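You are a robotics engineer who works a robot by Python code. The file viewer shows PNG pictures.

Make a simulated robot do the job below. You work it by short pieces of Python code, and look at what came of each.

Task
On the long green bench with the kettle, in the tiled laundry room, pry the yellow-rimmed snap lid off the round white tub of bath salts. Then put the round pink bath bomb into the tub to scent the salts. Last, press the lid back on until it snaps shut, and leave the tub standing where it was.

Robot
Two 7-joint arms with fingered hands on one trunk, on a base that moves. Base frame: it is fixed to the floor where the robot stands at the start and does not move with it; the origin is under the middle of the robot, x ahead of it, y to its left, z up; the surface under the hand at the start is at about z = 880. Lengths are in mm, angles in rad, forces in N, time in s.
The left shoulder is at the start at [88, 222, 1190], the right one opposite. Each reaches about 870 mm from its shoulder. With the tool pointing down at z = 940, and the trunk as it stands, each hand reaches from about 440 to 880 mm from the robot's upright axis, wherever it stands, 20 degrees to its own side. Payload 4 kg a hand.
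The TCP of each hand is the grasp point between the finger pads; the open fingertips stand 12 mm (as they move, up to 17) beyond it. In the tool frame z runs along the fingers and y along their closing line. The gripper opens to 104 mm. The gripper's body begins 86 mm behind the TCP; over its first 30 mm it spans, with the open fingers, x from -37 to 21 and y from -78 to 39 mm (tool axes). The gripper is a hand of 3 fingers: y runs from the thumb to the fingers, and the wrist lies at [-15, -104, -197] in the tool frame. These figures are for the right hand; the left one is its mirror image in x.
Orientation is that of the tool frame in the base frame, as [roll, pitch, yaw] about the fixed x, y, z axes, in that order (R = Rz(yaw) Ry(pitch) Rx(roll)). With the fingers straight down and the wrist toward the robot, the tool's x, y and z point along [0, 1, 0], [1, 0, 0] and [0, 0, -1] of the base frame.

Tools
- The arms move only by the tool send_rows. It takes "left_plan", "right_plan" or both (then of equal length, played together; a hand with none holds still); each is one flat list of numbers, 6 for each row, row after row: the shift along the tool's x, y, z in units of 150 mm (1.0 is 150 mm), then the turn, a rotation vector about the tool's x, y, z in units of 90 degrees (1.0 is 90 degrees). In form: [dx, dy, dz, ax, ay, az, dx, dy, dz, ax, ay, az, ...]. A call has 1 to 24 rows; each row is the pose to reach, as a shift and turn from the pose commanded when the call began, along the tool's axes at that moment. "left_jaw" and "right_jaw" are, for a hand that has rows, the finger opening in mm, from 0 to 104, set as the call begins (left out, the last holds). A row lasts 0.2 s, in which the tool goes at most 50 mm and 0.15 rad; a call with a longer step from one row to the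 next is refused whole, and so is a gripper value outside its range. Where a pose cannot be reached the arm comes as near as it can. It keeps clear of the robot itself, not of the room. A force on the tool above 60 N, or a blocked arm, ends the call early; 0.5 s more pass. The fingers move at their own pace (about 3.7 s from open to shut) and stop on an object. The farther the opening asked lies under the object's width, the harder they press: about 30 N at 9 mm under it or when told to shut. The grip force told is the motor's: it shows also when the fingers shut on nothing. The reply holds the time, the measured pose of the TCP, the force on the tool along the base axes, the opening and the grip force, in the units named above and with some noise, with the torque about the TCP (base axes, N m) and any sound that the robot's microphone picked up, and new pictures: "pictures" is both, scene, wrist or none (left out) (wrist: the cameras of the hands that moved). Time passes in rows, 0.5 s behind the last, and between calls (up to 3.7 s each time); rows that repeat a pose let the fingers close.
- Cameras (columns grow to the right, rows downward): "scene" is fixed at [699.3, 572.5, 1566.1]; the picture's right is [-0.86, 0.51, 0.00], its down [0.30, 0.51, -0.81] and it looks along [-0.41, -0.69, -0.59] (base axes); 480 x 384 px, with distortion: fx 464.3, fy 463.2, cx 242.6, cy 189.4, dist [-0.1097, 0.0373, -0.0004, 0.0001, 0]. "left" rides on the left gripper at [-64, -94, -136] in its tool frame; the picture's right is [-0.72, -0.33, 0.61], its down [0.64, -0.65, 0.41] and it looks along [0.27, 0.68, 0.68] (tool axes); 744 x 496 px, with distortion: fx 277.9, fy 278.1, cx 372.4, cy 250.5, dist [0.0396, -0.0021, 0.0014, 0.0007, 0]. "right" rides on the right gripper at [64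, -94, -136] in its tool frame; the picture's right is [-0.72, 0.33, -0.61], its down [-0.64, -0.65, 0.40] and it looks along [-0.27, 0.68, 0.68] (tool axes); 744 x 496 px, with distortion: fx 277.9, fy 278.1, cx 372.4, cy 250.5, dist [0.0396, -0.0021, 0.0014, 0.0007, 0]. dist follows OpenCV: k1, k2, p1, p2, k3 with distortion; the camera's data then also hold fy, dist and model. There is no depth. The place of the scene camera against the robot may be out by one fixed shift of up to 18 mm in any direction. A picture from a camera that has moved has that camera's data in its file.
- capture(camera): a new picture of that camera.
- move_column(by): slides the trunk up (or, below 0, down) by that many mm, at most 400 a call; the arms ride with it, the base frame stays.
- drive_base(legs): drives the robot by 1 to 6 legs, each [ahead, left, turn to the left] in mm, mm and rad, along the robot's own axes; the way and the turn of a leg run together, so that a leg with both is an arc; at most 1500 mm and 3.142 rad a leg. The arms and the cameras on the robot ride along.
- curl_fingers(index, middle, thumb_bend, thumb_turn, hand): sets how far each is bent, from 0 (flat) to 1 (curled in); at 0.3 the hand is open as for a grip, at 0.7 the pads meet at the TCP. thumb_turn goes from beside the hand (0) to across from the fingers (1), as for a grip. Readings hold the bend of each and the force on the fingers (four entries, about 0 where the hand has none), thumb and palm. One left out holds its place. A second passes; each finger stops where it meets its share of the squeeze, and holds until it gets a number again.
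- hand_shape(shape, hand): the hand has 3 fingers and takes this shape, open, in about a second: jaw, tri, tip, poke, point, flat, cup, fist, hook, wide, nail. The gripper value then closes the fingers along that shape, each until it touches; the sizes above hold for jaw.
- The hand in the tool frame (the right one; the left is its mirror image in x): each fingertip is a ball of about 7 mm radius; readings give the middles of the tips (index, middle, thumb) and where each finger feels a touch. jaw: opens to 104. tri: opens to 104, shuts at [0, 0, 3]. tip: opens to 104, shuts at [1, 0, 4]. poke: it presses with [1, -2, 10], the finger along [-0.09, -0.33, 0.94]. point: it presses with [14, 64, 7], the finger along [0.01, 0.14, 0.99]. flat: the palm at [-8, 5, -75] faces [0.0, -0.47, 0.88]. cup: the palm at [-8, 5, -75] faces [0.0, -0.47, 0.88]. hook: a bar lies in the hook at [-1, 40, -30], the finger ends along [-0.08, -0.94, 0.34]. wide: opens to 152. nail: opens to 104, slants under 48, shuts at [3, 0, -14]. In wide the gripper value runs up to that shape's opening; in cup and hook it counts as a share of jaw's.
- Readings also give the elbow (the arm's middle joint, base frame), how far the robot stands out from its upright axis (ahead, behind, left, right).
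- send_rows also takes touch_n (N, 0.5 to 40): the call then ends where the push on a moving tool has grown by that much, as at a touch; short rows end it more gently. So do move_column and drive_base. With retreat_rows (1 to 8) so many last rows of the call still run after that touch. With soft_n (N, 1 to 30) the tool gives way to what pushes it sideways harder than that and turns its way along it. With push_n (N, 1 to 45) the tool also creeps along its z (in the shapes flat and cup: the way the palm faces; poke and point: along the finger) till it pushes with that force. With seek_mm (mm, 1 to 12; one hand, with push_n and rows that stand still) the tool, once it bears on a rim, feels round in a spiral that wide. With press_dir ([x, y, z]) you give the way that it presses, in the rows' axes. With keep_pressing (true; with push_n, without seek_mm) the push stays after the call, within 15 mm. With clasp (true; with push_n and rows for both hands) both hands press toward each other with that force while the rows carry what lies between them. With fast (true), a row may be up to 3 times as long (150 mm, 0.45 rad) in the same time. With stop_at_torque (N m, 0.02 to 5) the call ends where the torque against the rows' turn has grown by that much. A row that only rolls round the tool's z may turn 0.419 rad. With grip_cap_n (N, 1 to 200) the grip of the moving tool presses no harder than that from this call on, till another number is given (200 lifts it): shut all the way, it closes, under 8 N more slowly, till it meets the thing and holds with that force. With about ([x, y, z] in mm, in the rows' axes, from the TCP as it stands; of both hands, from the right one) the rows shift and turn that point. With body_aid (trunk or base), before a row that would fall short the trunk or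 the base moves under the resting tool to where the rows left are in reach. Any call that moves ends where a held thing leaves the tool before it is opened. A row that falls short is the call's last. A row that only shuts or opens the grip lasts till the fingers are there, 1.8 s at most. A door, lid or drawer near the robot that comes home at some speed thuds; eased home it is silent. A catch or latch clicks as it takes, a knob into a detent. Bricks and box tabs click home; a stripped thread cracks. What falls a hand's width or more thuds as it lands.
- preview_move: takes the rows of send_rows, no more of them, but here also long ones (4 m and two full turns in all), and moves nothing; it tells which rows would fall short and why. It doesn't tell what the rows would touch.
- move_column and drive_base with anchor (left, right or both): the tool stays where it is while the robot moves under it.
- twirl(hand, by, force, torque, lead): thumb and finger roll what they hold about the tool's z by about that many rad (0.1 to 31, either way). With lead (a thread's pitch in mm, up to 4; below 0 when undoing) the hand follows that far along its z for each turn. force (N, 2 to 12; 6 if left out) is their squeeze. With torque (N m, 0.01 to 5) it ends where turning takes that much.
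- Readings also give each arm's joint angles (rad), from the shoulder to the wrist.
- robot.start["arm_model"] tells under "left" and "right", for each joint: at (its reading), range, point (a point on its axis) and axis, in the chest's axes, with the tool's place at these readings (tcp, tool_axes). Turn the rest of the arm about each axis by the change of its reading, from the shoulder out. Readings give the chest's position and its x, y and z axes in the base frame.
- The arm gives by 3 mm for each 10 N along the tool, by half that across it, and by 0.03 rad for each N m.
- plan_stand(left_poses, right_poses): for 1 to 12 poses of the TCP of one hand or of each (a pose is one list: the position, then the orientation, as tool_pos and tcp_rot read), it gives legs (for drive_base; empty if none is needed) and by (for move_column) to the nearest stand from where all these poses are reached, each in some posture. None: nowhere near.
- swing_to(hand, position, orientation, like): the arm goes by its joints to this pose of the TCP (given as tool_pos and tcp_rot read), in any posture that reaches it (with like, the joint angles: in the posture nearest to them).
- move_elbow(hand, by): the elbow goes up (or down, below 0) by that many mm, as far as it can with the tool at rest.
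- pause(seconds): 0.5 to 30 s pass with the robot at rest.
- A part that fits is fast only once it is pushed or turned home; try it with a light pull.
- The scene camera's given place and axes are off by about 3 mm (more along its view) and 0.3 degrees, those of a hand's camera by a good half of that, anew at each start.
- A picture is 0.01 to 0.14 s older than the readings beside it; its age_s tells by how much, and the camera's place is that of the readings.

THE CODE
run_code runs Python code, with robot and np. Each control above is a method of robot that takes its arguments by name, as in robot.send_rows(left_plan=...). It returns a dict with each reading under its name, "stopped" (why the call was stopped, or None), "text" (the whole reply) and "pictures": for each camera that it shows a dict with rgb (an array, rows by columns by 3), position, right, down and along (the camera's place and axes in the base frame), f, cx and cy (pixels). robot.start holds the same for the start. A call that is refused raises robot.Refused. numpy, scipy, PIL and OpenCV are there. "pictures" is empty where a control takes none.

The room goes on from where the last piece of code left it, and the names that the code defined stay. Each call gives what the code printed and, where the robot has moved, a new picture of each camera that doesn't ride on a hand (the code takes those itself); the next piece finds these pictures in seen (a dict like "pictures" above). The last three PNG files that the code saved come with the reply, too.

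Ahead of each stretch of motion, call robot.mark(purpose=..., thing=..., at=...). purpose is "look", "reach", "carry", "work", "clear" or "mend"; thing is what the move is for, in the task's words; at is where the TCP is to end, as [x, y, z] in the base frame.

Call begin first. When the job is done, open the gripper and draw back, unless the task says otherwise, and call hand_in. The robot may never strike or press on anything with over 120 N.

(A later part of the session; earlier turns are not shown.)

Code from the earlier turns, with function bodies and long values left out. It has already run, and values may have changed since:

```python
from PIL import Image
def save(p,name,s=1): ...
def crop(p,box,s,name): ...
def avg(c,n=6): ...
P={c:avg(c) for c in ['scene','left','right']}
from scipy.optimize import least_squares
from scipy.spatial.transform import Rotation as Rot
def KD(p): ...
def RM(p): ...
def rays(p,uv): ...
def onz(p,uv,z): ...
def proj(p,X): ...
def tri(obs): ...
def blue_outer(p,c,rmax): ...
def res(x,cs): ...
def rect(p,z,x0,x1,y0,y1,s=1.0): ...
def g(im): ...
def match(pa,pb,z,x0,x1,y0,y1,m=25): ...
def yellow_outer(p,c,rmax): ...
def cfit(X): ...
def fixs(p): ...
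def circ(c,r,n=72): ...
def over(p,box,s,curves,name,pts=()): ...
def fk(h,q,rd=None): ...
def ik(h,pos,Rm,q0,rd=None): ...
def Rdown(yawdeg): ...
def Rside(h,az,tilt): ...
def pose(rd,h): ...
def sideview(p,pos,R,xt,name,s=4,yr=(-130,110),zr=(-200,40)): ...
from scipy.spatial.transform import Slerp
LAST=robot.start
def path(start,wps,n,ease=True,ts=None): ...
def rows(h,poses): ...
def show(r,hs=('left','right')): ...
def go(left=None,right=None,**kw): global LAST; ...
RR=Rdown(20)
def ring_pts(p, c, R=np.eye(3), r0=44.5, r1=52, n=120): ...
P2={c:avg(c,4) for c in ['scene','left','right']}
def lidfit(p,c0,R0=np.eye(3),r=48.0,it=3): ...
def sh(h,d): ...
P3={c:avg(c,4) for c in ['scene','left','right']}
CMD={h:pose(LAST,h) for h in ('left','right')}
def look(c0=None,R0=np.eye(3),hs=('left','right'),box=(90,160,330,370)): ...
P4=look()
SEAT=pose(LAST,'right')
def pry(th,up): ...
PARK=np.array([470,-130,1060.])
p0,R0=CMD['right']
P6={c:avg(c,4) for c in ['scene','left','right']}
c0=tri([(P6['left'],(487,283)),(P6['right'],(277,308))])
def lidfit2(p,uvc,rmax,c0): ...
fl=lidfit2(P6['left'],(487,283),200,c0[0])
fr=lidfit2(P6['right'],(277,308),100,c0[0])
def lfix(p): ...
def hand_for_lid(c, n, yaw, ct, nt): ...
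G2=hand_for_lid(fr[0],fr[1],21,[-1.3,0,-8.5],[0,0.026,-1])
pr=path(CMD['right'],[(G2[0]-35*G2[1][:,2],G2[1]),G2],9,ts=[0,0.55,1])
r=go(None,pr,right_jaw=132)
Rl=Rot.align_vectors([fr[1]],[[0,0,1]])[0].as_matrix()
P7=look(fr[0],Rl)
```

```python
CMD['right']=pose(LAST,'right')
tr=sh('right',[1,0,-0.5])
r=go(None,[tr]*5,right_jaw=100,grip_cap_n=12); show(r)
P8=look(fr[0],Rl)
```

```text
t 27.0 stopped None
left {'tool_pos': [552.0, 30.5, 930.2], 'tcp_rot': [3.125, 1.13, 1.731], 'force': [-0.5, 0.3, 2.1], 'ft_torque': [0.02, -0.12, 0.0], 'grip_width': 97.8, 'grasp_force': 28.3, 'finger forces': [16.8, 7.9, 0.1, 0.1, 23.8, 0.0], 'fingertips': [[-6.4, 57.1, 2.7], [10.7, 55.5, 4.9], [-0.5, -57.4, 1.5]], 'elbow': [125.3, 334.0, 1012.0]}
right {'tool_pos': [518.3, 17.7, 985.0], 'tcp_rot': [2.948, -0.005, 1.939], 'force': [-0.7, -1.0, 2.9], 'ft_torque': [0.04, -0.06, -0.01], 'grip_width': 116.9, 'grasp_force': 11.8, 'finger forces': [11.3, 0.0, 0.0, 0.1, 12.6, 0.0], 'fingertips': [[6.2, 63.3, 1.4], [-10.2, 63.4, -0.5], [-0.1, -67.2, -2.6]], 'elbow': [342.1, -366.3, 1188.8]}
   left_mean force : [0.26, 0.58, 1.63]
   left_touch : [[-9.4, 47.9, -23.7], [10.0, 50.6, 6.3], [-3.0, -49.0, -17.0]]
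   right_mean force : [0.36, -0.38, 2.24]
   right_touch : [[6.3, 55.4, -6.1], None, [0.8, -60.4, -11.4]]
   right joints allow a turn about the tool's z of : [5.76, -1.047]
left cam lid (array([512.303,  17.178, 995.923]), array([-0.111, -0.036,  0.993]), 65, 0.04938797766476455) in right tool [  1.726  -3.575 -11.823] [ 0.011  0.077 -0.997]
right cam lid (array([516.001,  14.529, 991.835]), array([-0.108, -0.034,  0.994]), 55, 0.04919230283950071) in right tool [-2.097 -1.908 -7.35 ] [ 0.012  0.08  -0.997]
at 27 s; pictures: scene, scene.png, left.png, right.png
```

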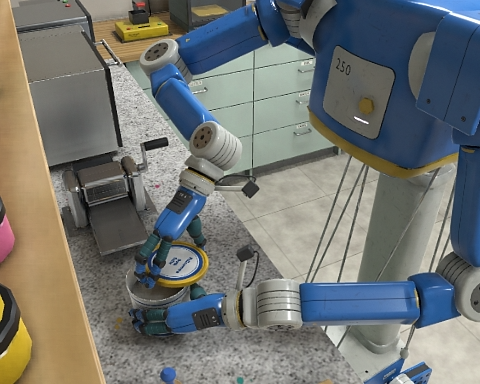

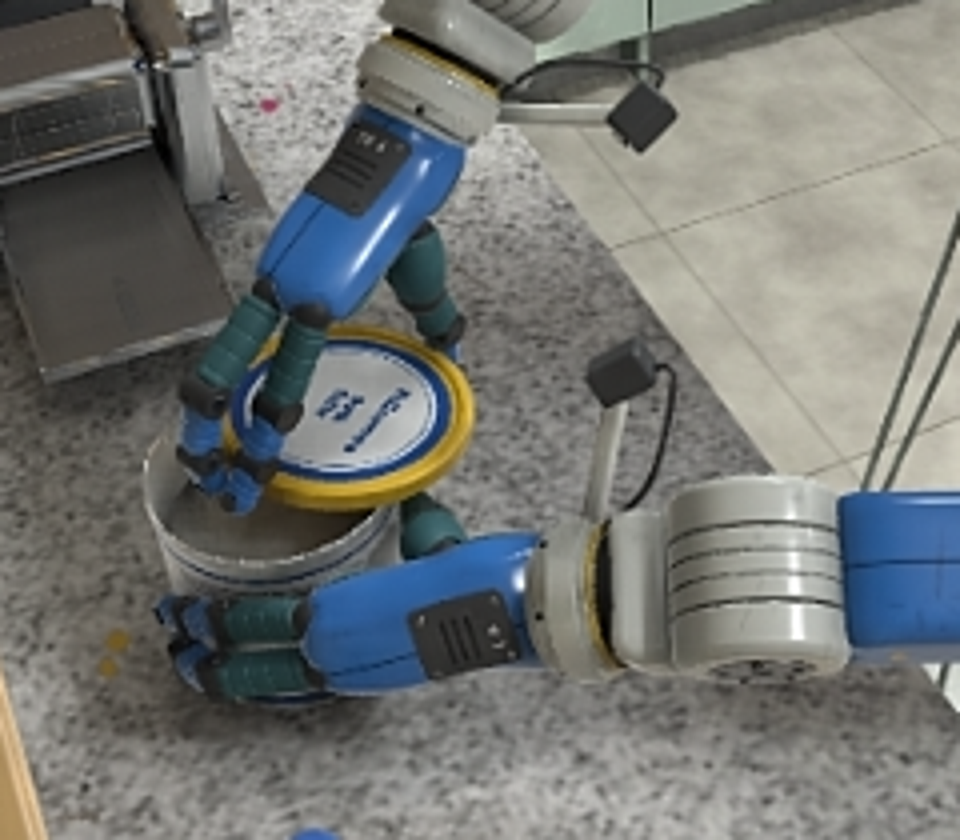

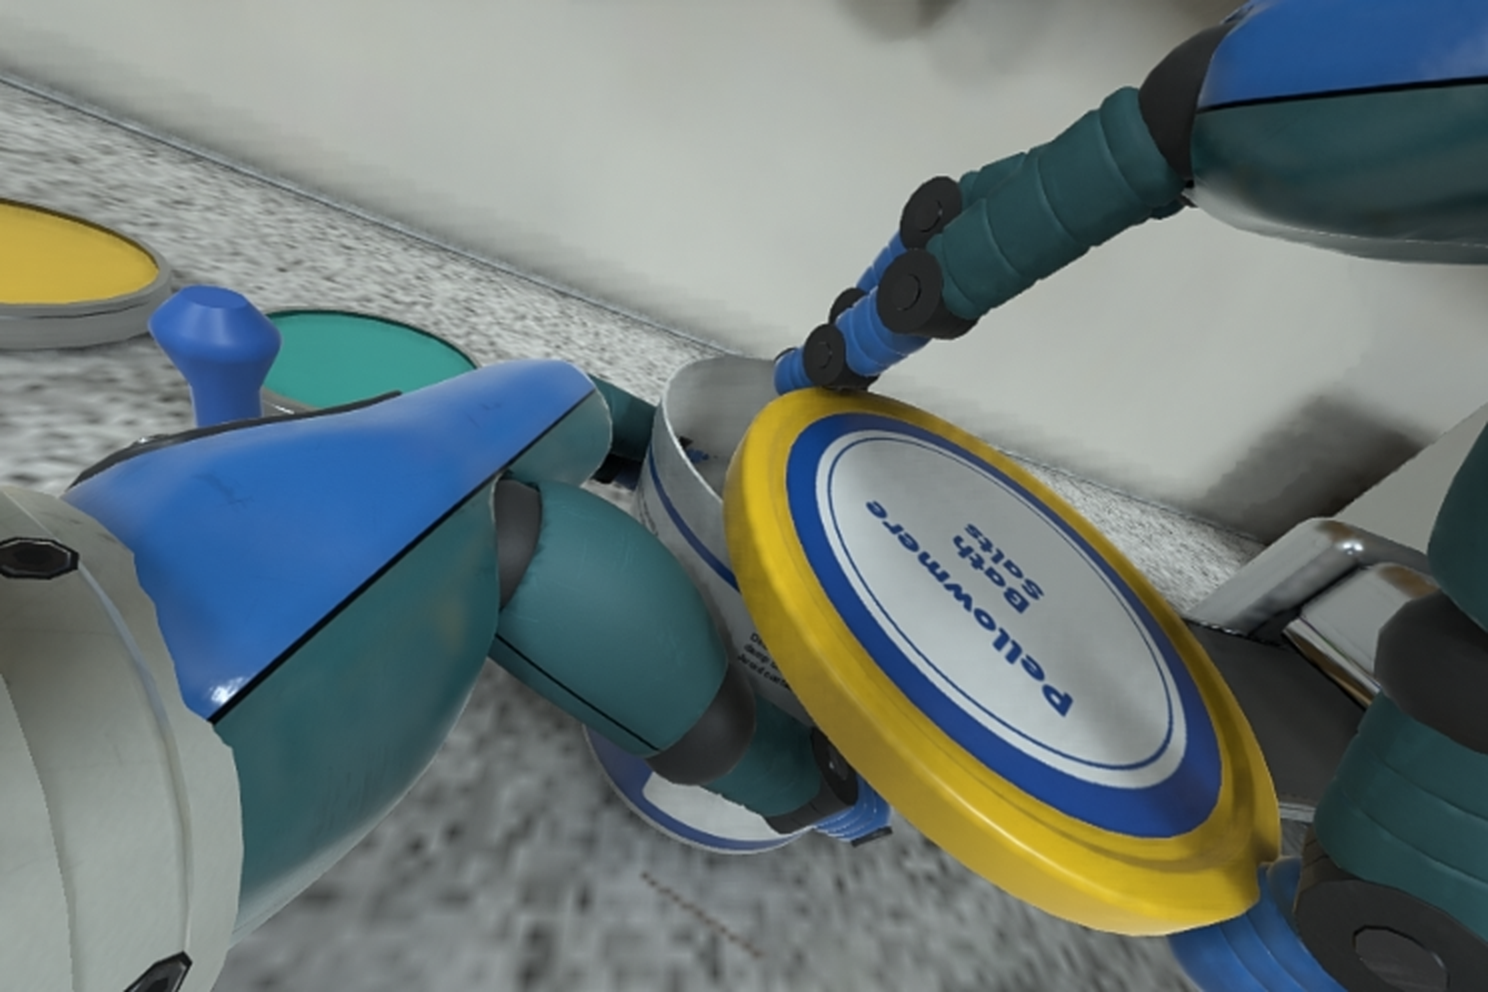

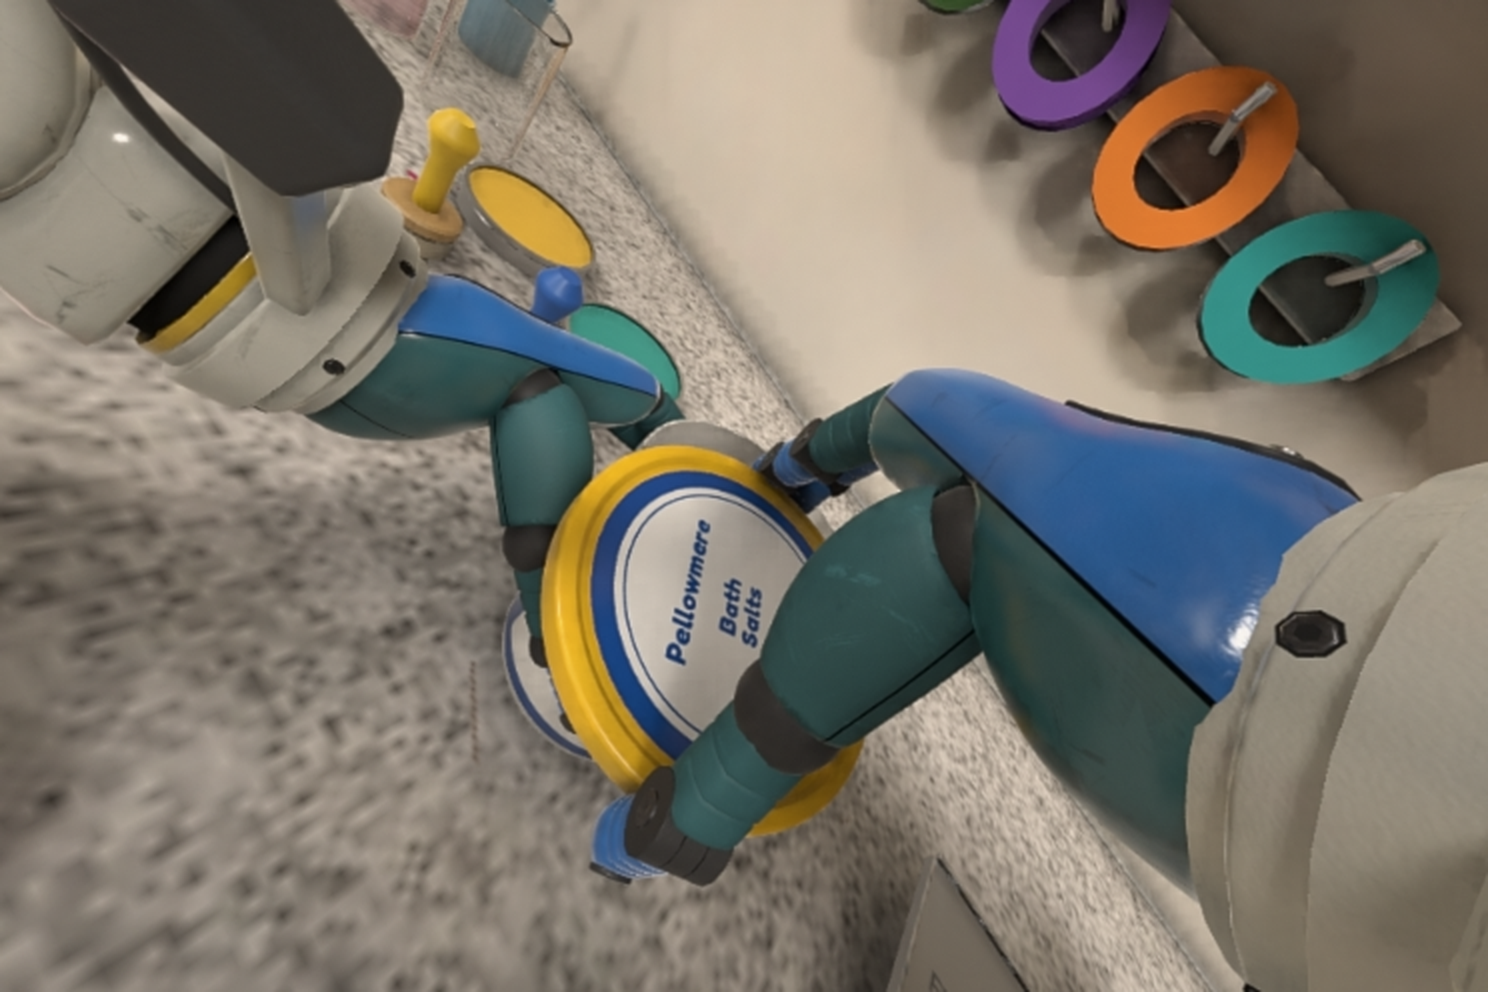

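```python
r=robot.pause(seconds=0.8); LAST=r; show(r,['right']); print(r['right_bend'])
P9=look([516,14.5,991.8],Rl)
p,R=pose(LAST,'right')
crop(P9['right'],(355,180,455,280),9,'a.png'); crop(P9['left'],(365,70,625,230),4,'b.png'); crop(P9['scene'],(120,225,220,305),10,'c.png')
```

```text
t 27.8 stopped None
right {'tool_pos': [517.6, 16.4, 984.5], 'tcp_rot': [2.948, -0.006, 1.94], 'force': [-1.6, -2.0, 5.2], 'ft_torque': [0.04, -0.04, 0.01], 'grip_width': 113.0, 'grasp_force': 12.5, 'finger forces': [14.1, 0.5, 0.0, 0.0, 17.4, 0.0], 'fingertips': [[5.8, 63.5, 0.5], [-11.8, 61.6, 1.4], [0.8, -65.9, -2.5]], 'elbow': [342.1, -366.3, 1188.8]}
   left_mean force : [0.34, 1.8, 0.87]
   left_touch : [[-8.9, 48.0, -23.5], [9.4, 51.5, 4.7], [-2.5, -48.0, -17.2]]
   right_mean force : [-1.43, -1.39, 3.97]
   right_touch : [[6.6, 56.2, -4.9], [-10.9, 55.9, 0.3], [0.5, -59.8, -12.4]]
[0.26, 0.29, 0.13, 0.97]
left cam lid (array([512.883,  17.233, 995.799]), array([-0.113, -0.037,  0.993]), 71, 0.049914436827322106) in right tool [  2.547  -1.851 -11.862] [ 0.012  0.075 -0.997]
right cam lid (array([515.228,  15.493, 991.727]), array([-0.11 , -0.032,  0.993]), 53, 0.05452706576863875) in right tool [ 0.053 -1.101 -7.581] [ 0.016  0.079 -0.997]
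at 28 s; pictures: scene, a.png, b.png, c.png
```

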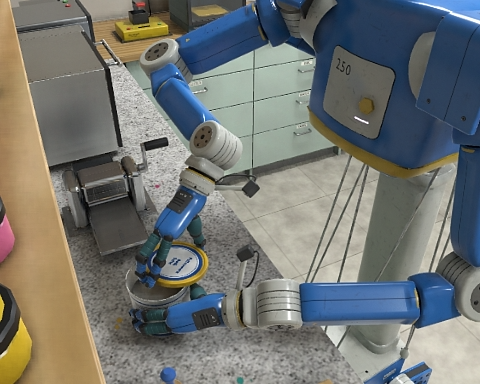

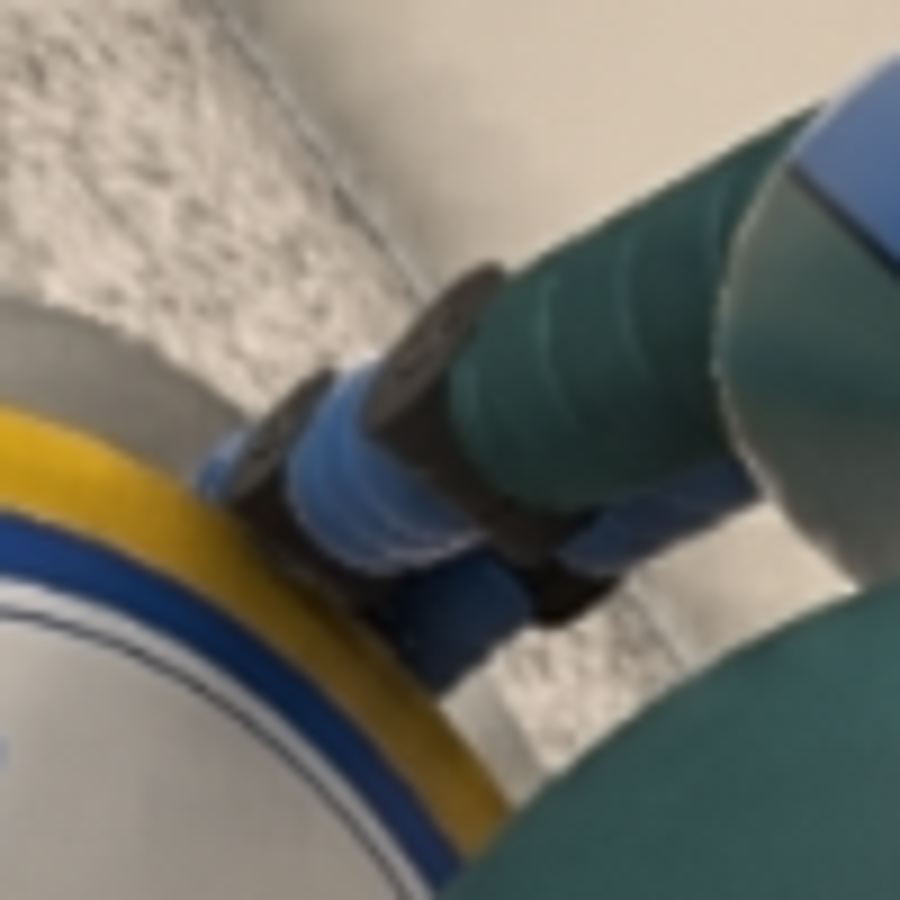

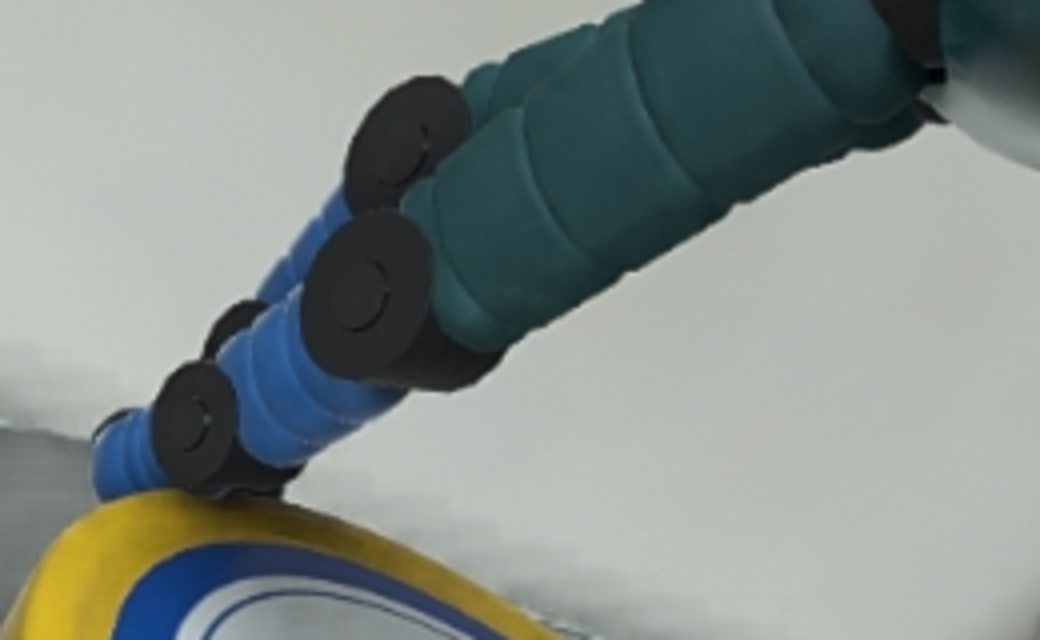

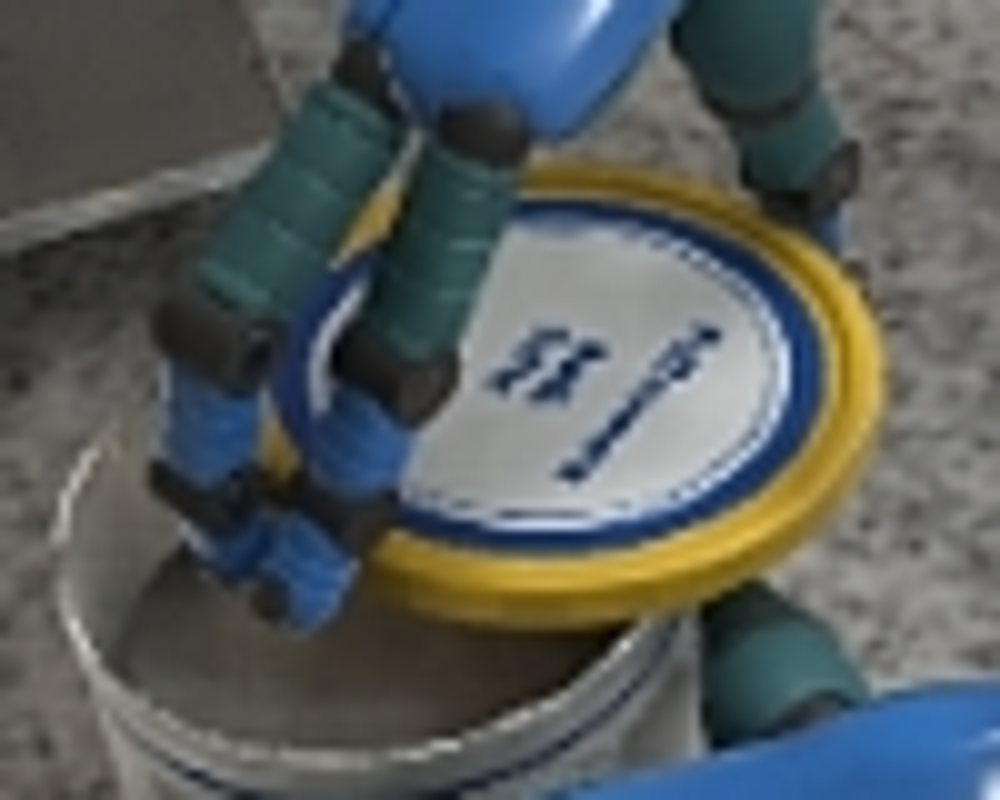

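```python
p0,R0=CMD['right']; tgt=(p0+[0,0,17],R0)
robot.mark(purpose='carry',thing='yellow-rimmed snap lid',at=[float(v) for v in tgt[0]])
r=go(None,path(CMD['right'],[tgt],4)); show(r,['right'])
CT=np.array([-1,-1.5,-7.5]); NT=np.array([0.014,0.079,-0.997])
def lid_in_hand(Q=None):
    pic=Q['right'] if Q else avg('right',3); p,R=pose(LAST,'right')
    f=lidfit(pic,p+R@CT,Rot.align_vectors([R@NT],[[0,0,1]])[0].as_matrix())
    cc=RM(pic)@(f[0]-pic['position']); nc=RM(pic)@f[1]
    print('lid world',f,'\n  camera frame',cc,nc,'tool',R.T@(f[0]-p),R.T@f[1]); return f,cc,nc
print(RM(P9['right'])@(np.array([515.228,15.493,991.727])-P9['right']['position']),RM(P9['right'])@np.array([-0.11,-0.032,0.993]))
P10=look(hs=()); lid_in_hand(P10);
```

```text
t 29.3 stopped None
right {'tool_pos': [519.1, 18.1, 999.8], 'tcp_rot': [2.949, -0.003, 1.937], 'force': [-0.3, 0.2, 1.4], 'ft_torque': [0.04, -0.01, -0.04], 'grip_width': 90.3, 'grasp_force': 9.0, 'finger forces': [1.5, 0.1, 0.0, 0.1, 1.9, 0.0], 'fingertips': [[5.1, 44.1, 6.9], [-11.1, 53.4, 5.2], [-0.1, -49.1, 2.9]], 'elbow': [350.8, -364.2, 1200.4]}
   left_touch : [[-9.1, 48.1, -23.8], [10.0, 50.9, 5.3], [-2.6, -47.5, -17.3]]
   right_touch : [[5.0, 43.1, 11.4], None, [0.4, -44.0, -2.4]]
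   right joints allow a turn about the tool's z of : [5.76, -1.047]
[ -1.725  32.294 168.321] [ 0.627 -0.464 -0.625]
lid world (array([531.622,  22.754, 997.756]), array([0.087, 0.034, 0.996]), 54, 0.057204755808335506) 
  camera frame [ -4.166  27.204 185.03 ] [ 0.677 -0.574 -0.459] tool [-0.144 12.72   4.562] [ 0.003  0.282 -0.959]
at 29 s; pictures: scene, scene.png, left.png, right.png
```

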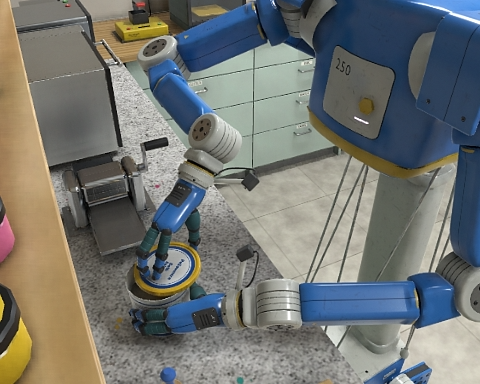

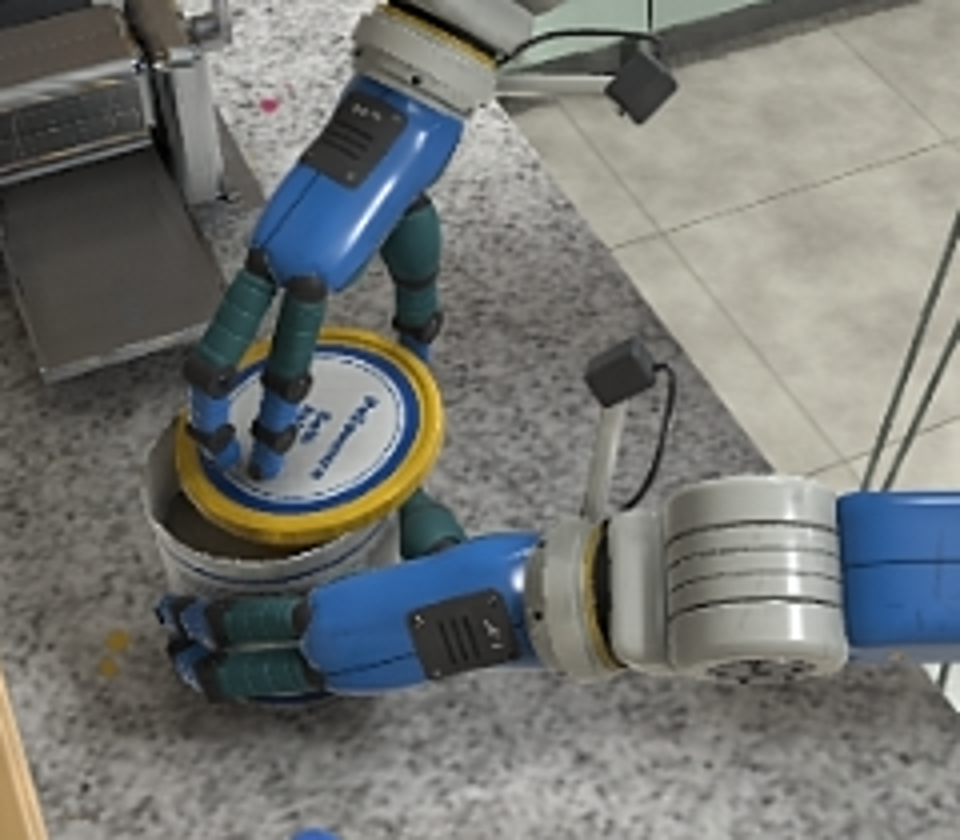

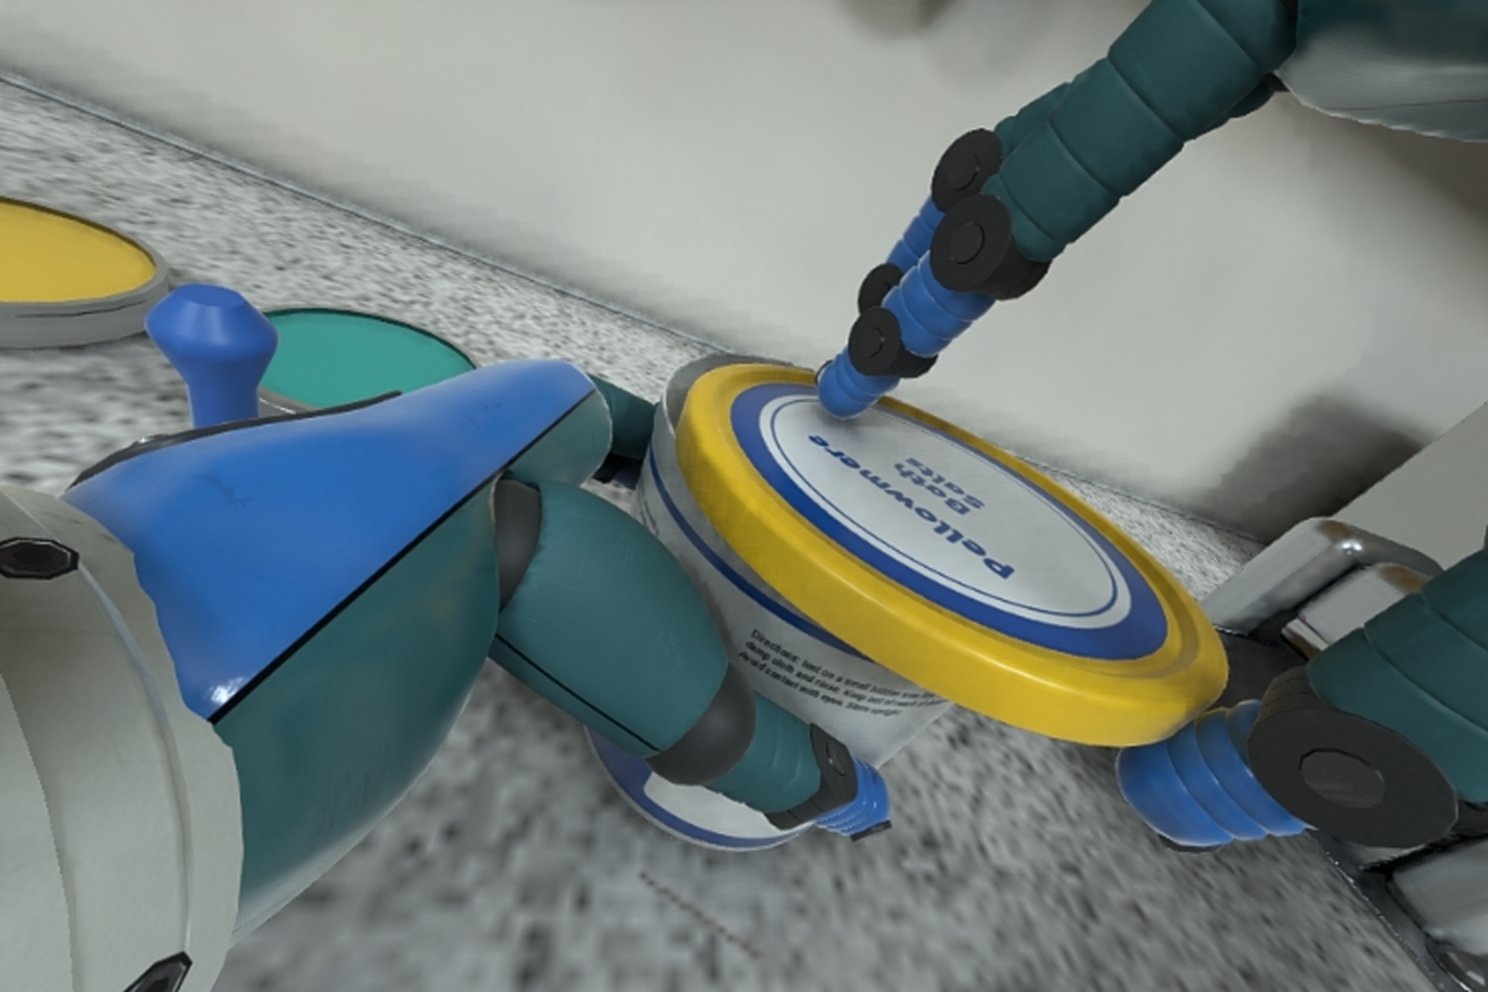

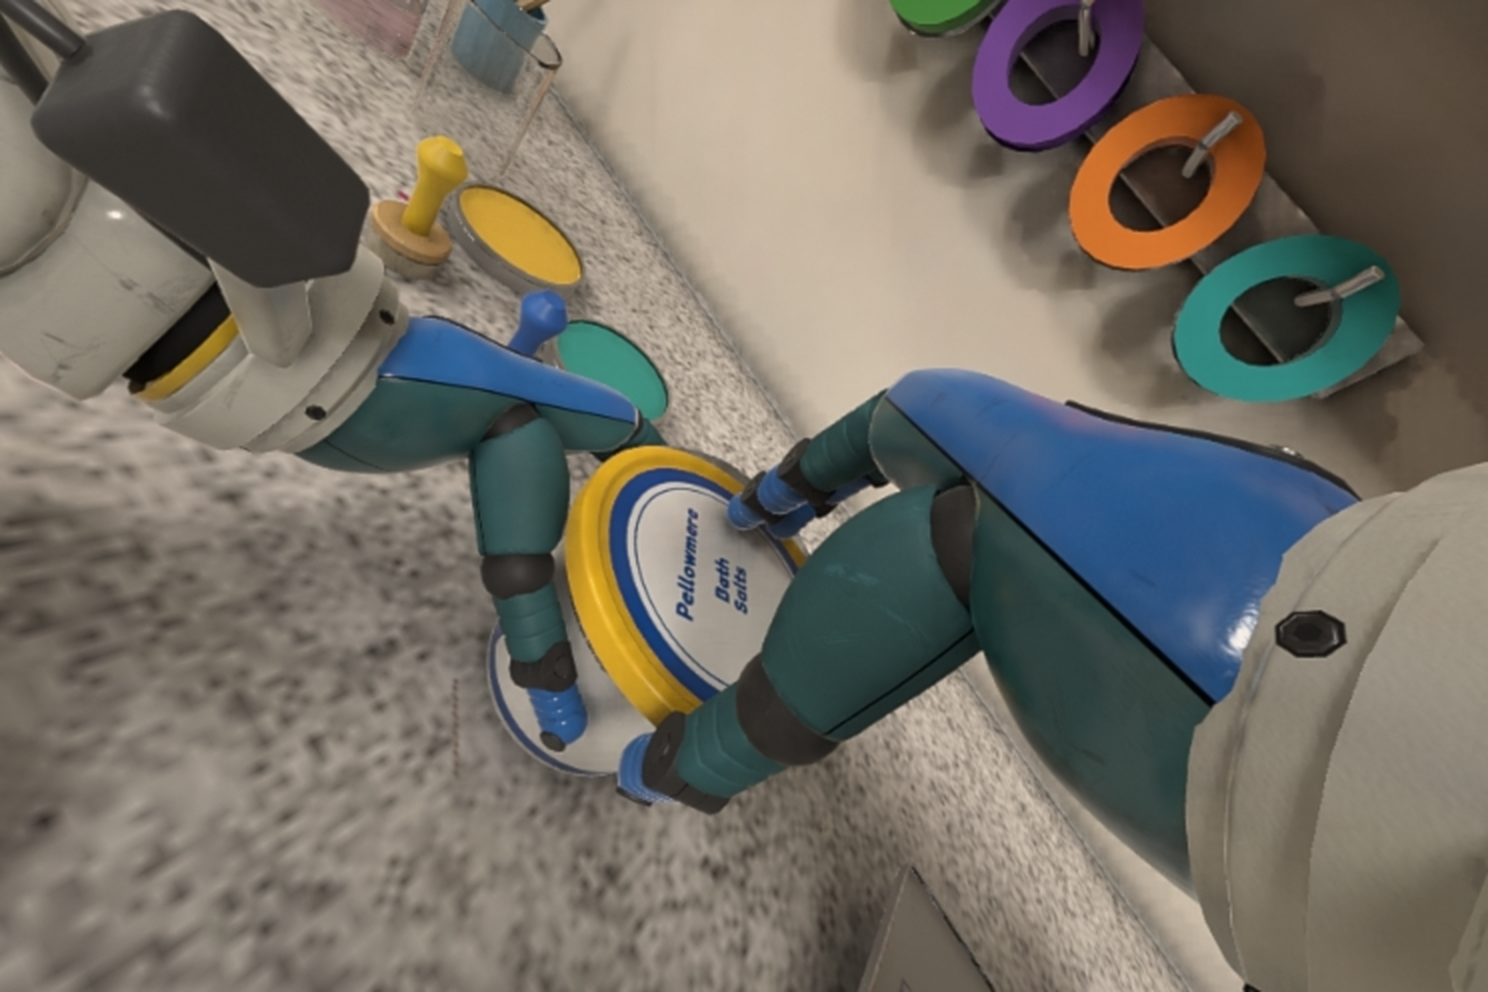

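```python
camR=np.array([[-0.72,0.33,-0.61],[-0.64,-0.65,0.40],[-0.27,0.68,0.68]])
p_,R_=pose(robot.start,'right'); camR=RM(P['right'])@R_; camP=R_.T@(P['right']['position']-p_)
def toolpose(pic): R=RM(pic).T@camR; return pic['position']-R@camP,R
data={'P2 130':(P2,[((761,184),(832,400)),((717,261),(790,432)),((712,315),(783,455)),((1168,605),(667,812)),((1112,715),(620,872))]),
'P3 126':(P3,[((751,203),(828,407)),((709,277),(785,440)),((706,330),(776,462)),((1120,603),(655,815)),((1082,708),(614,872))]),
'P4 30N':(P4,[((768,231),(817,420)),((724,299),(775,455)),((1105,605),(652,783)),((1050,685),(628,825))]),
'P7 131':(P7,[((890,232),(832,400)),((811,298),(790,432)),((793,346),(784,452))]),
'P8 12N':(P8,[((907,291),(805,440)),((824,354),(768,462)),((1382,957),(652,808))]),
'P6 100':(P6,[((1070,117),(765,468)),((1020,207),(757,487))]),
'P10':(P10,[((965,240),(793,460)),((873,338),(750,500)),((843,392),(741,515)),((1342,775),(665,750))])}
for k,(Q,l) in data.items():
    p,R=toolpose(Q['right']); print(k)
    for a,b in l:
        X,e=tri([(lfix(Q['left']),np.array(a)/2-.25),(Q['right'],np.array(b)/2-.25)]); print('   ',(R.T@(X-p)).round(1),round(e[0],1))
P11=look([531.6,22.7,997.7],Rot.align_vectors([[0.087,0.034,0.996]],[[0,0,1]])[0].as_matrix())
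```

```text
P2 130
    [ 15.9  60.  -41.6] 0.0
    [ 15.3  65.  -18.6] 1.5
    [ 5.7 73.5 -0.9] 0.3
    [  6.  -63.9 -24.4] 0.4
    [ -1.  -71.3  -1.6] 0.3
P3 126
    [ 15.   59.7 -39. ] 0.1
    [ 14.6  64.2 -15.4] 1.9
    [ 5.8 71.1  2.2] 0.3
    [  6.9 -64.4 -22. ] 0.0
    [ -0.2 -72.   -0.4] 0.0
P4 30N
    [ 15.1  53.5 -35.9] 0.5
    [ 14.9  56.8 -13.6] 2.3
    [  9.2 -58.9 -19.6] 0.3
    [ -0.2 -61.8   2.6] 0.7
P7 131
    [ 15.9  58.2 -41.2] 1.3
    [ 13.9  66.8 -17.1] 1.0
    [ 6.6 71.4 -2.7] 0.8
P8 12N
    [ 14.6  46.1 -32.4] 0.4
    [13.1 54.8 -8.7] 0.3
    [  8.4 -64.6 -20.1] 1.7
P6 100
    [13.4 52.5 -8.4] 1.0
    [ 6.  57.1  7.3] 0.7
P10
    [ 15.   36.8 -31.1] 0.2
    [11.6 40.2 -5.3] 2.3
    [ 6.  43.5  9.7] 0.2
    [  8.1 -51.4 -16.2] 0.4
left cam lid (array([ 531.318,   24.874, 1000.498]), array([0.078, 0.019, 0.997]), 70, 0.047598587943451065) in right tool [ 1.952 13.71   1.969] [-0.007  0.269 -0.963]
right cam lid (array([531.09 ,  22.617, 998.296]), array([0.089, 0.036, 0.995]), 54, 0.04869219764517041) in right tool [-0.08  12.288  3.929] [ 0.005  0.284 -0.959]
at 29 s; pictures: scene.png, left.png, right.png
```

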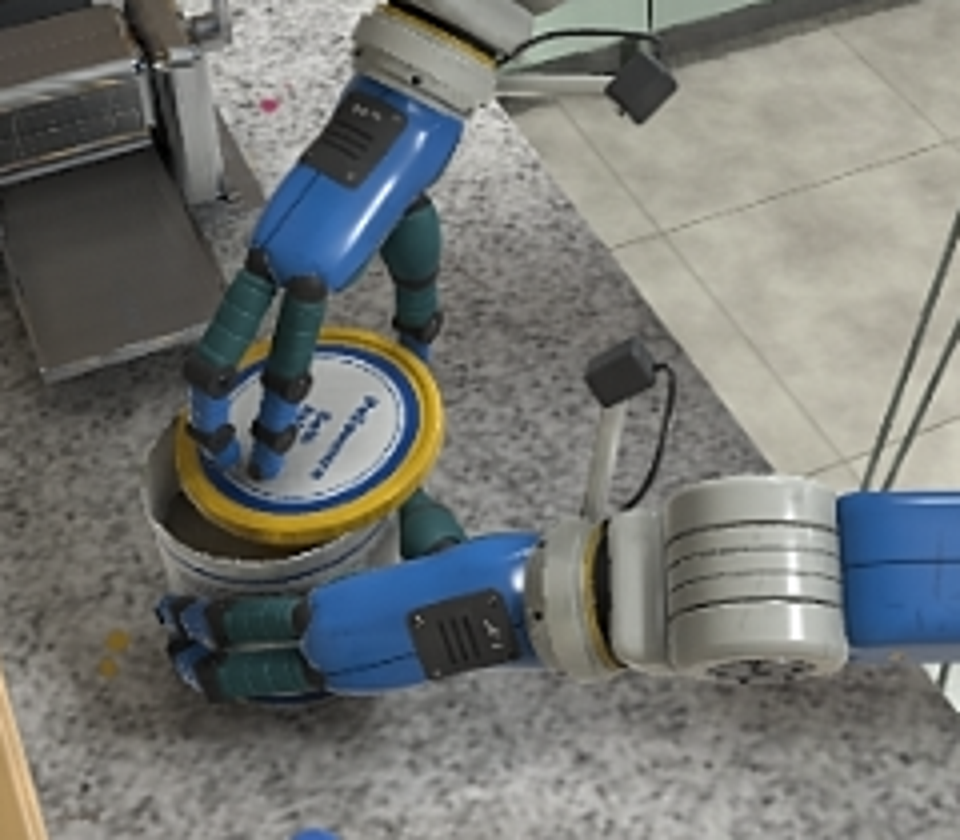

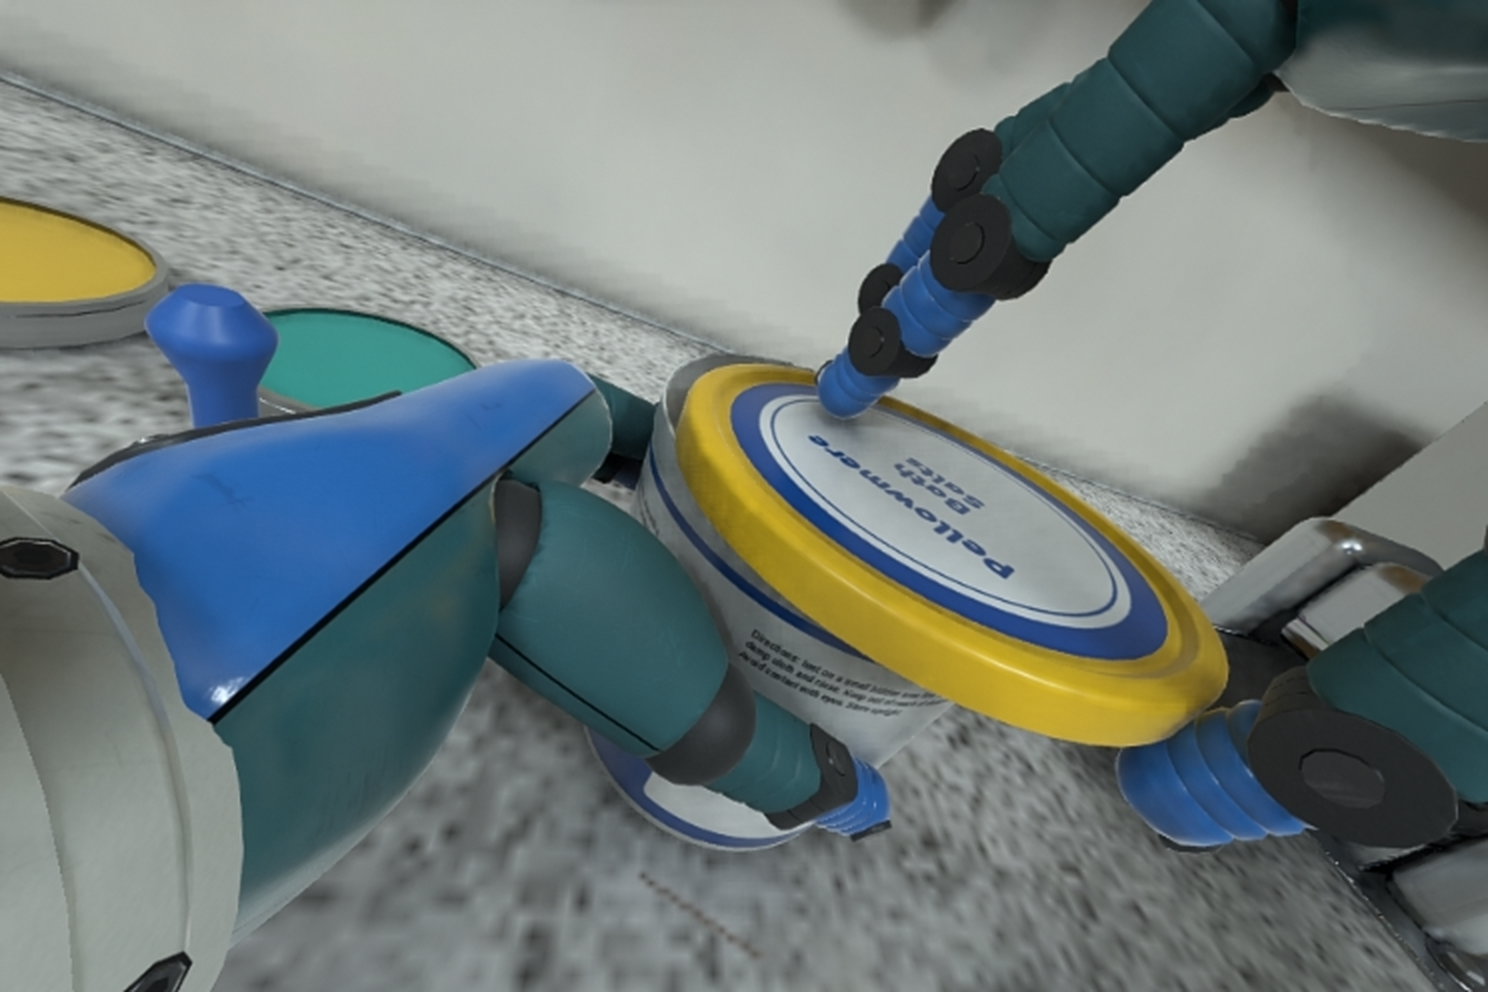

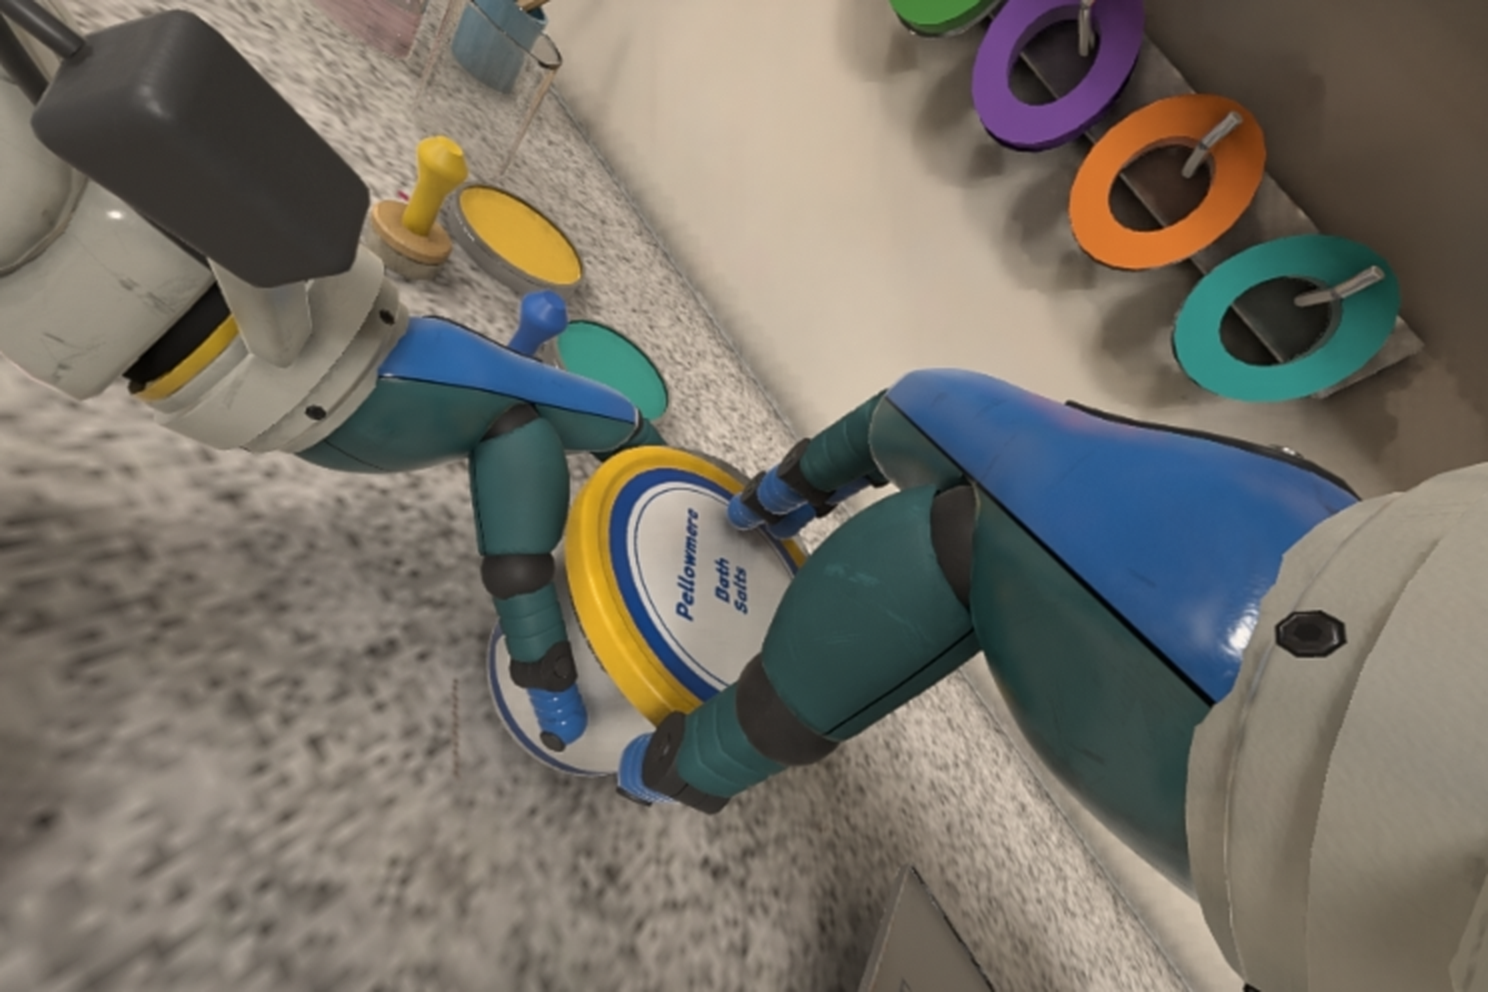

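```python
print(LAST['right_bend'])
r=robot.pause(seconds=1.0); LAST=r; show(r,['right']); print(r['right_bend'])
P12=look([531.6,22.7,997.7],Rot.align_vectors([[0.087,0.034,0.996]],[[0,0,1]])[0].as_matrix())
Image.fromarray(np.vstack([P11['left']['rgb'][80:450,300:744],P12['left']['rgb'][80:450,300:744]])).resize((888,1480),Image.BICUBIC).save('a.png')
sideview(fixs(P7['scene']),*toolpose(P7['right']),-11,'b.png',s=6,yr=(0,110),zr=(-100,30))
sideview(fixs(P4['scene']),*toolpose(P4['right']),-11,'c.png',s=6,yr=(0,110),zr=(-100,30))
```

```text
[0.38, 0.35, 0.38, 0.98]
t 30.3 stopped None
right {'tool_pos': [519.7, 17.1, 999.2], 'tcp_rot': [2.951, -0.003, 1.937], 'force': [-0.9, 0.1, 0.0], 'ft_torque': [-0.01, 0.01, -0.01], 'grip_width': 93.7, 'grasp_force': 0.0, 'finger forces': [0.1, 0.1, 0.0, 0.1, 0.1, 0.1], 'fingertips': [[5.9, 54.3, 4.1], [-10.7, 54.4, 4.6], [-0.6, -53.5, 2.6]], 'elbow': [350.8, -364.2, 1200.4]}
   left_mean force : [0.02, 0.44, 1.1]
   left_touch : [[-8.7, 48.1, -22.5], [9.5, 50.8, 5.6], [-3.3, -47.6, -17.2]]
   right_mean force : [-0.3, -0.08, 1.02]
[0.34, 0.34, 0.34, 0.98]
left cam lid (array([539.064,  29.456, 996.265]), array([-0.063,  0.002,  0.998]), 89, 0.049709973439988175) in right tool [ 4.594 21.538  7.159] [ 0.028  0.132 -0.991]
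right cam lid (array([532.34 ,  26.523, 985.159]), array([ 0.991, -0.043,  0.127]), 66, 0.04766327524500724) in right tool [ 4.23  12.239 16.674] [-0.394  0.918  0.046]
at 30 s; pictures: scene, a.png, b.png, c.png
```

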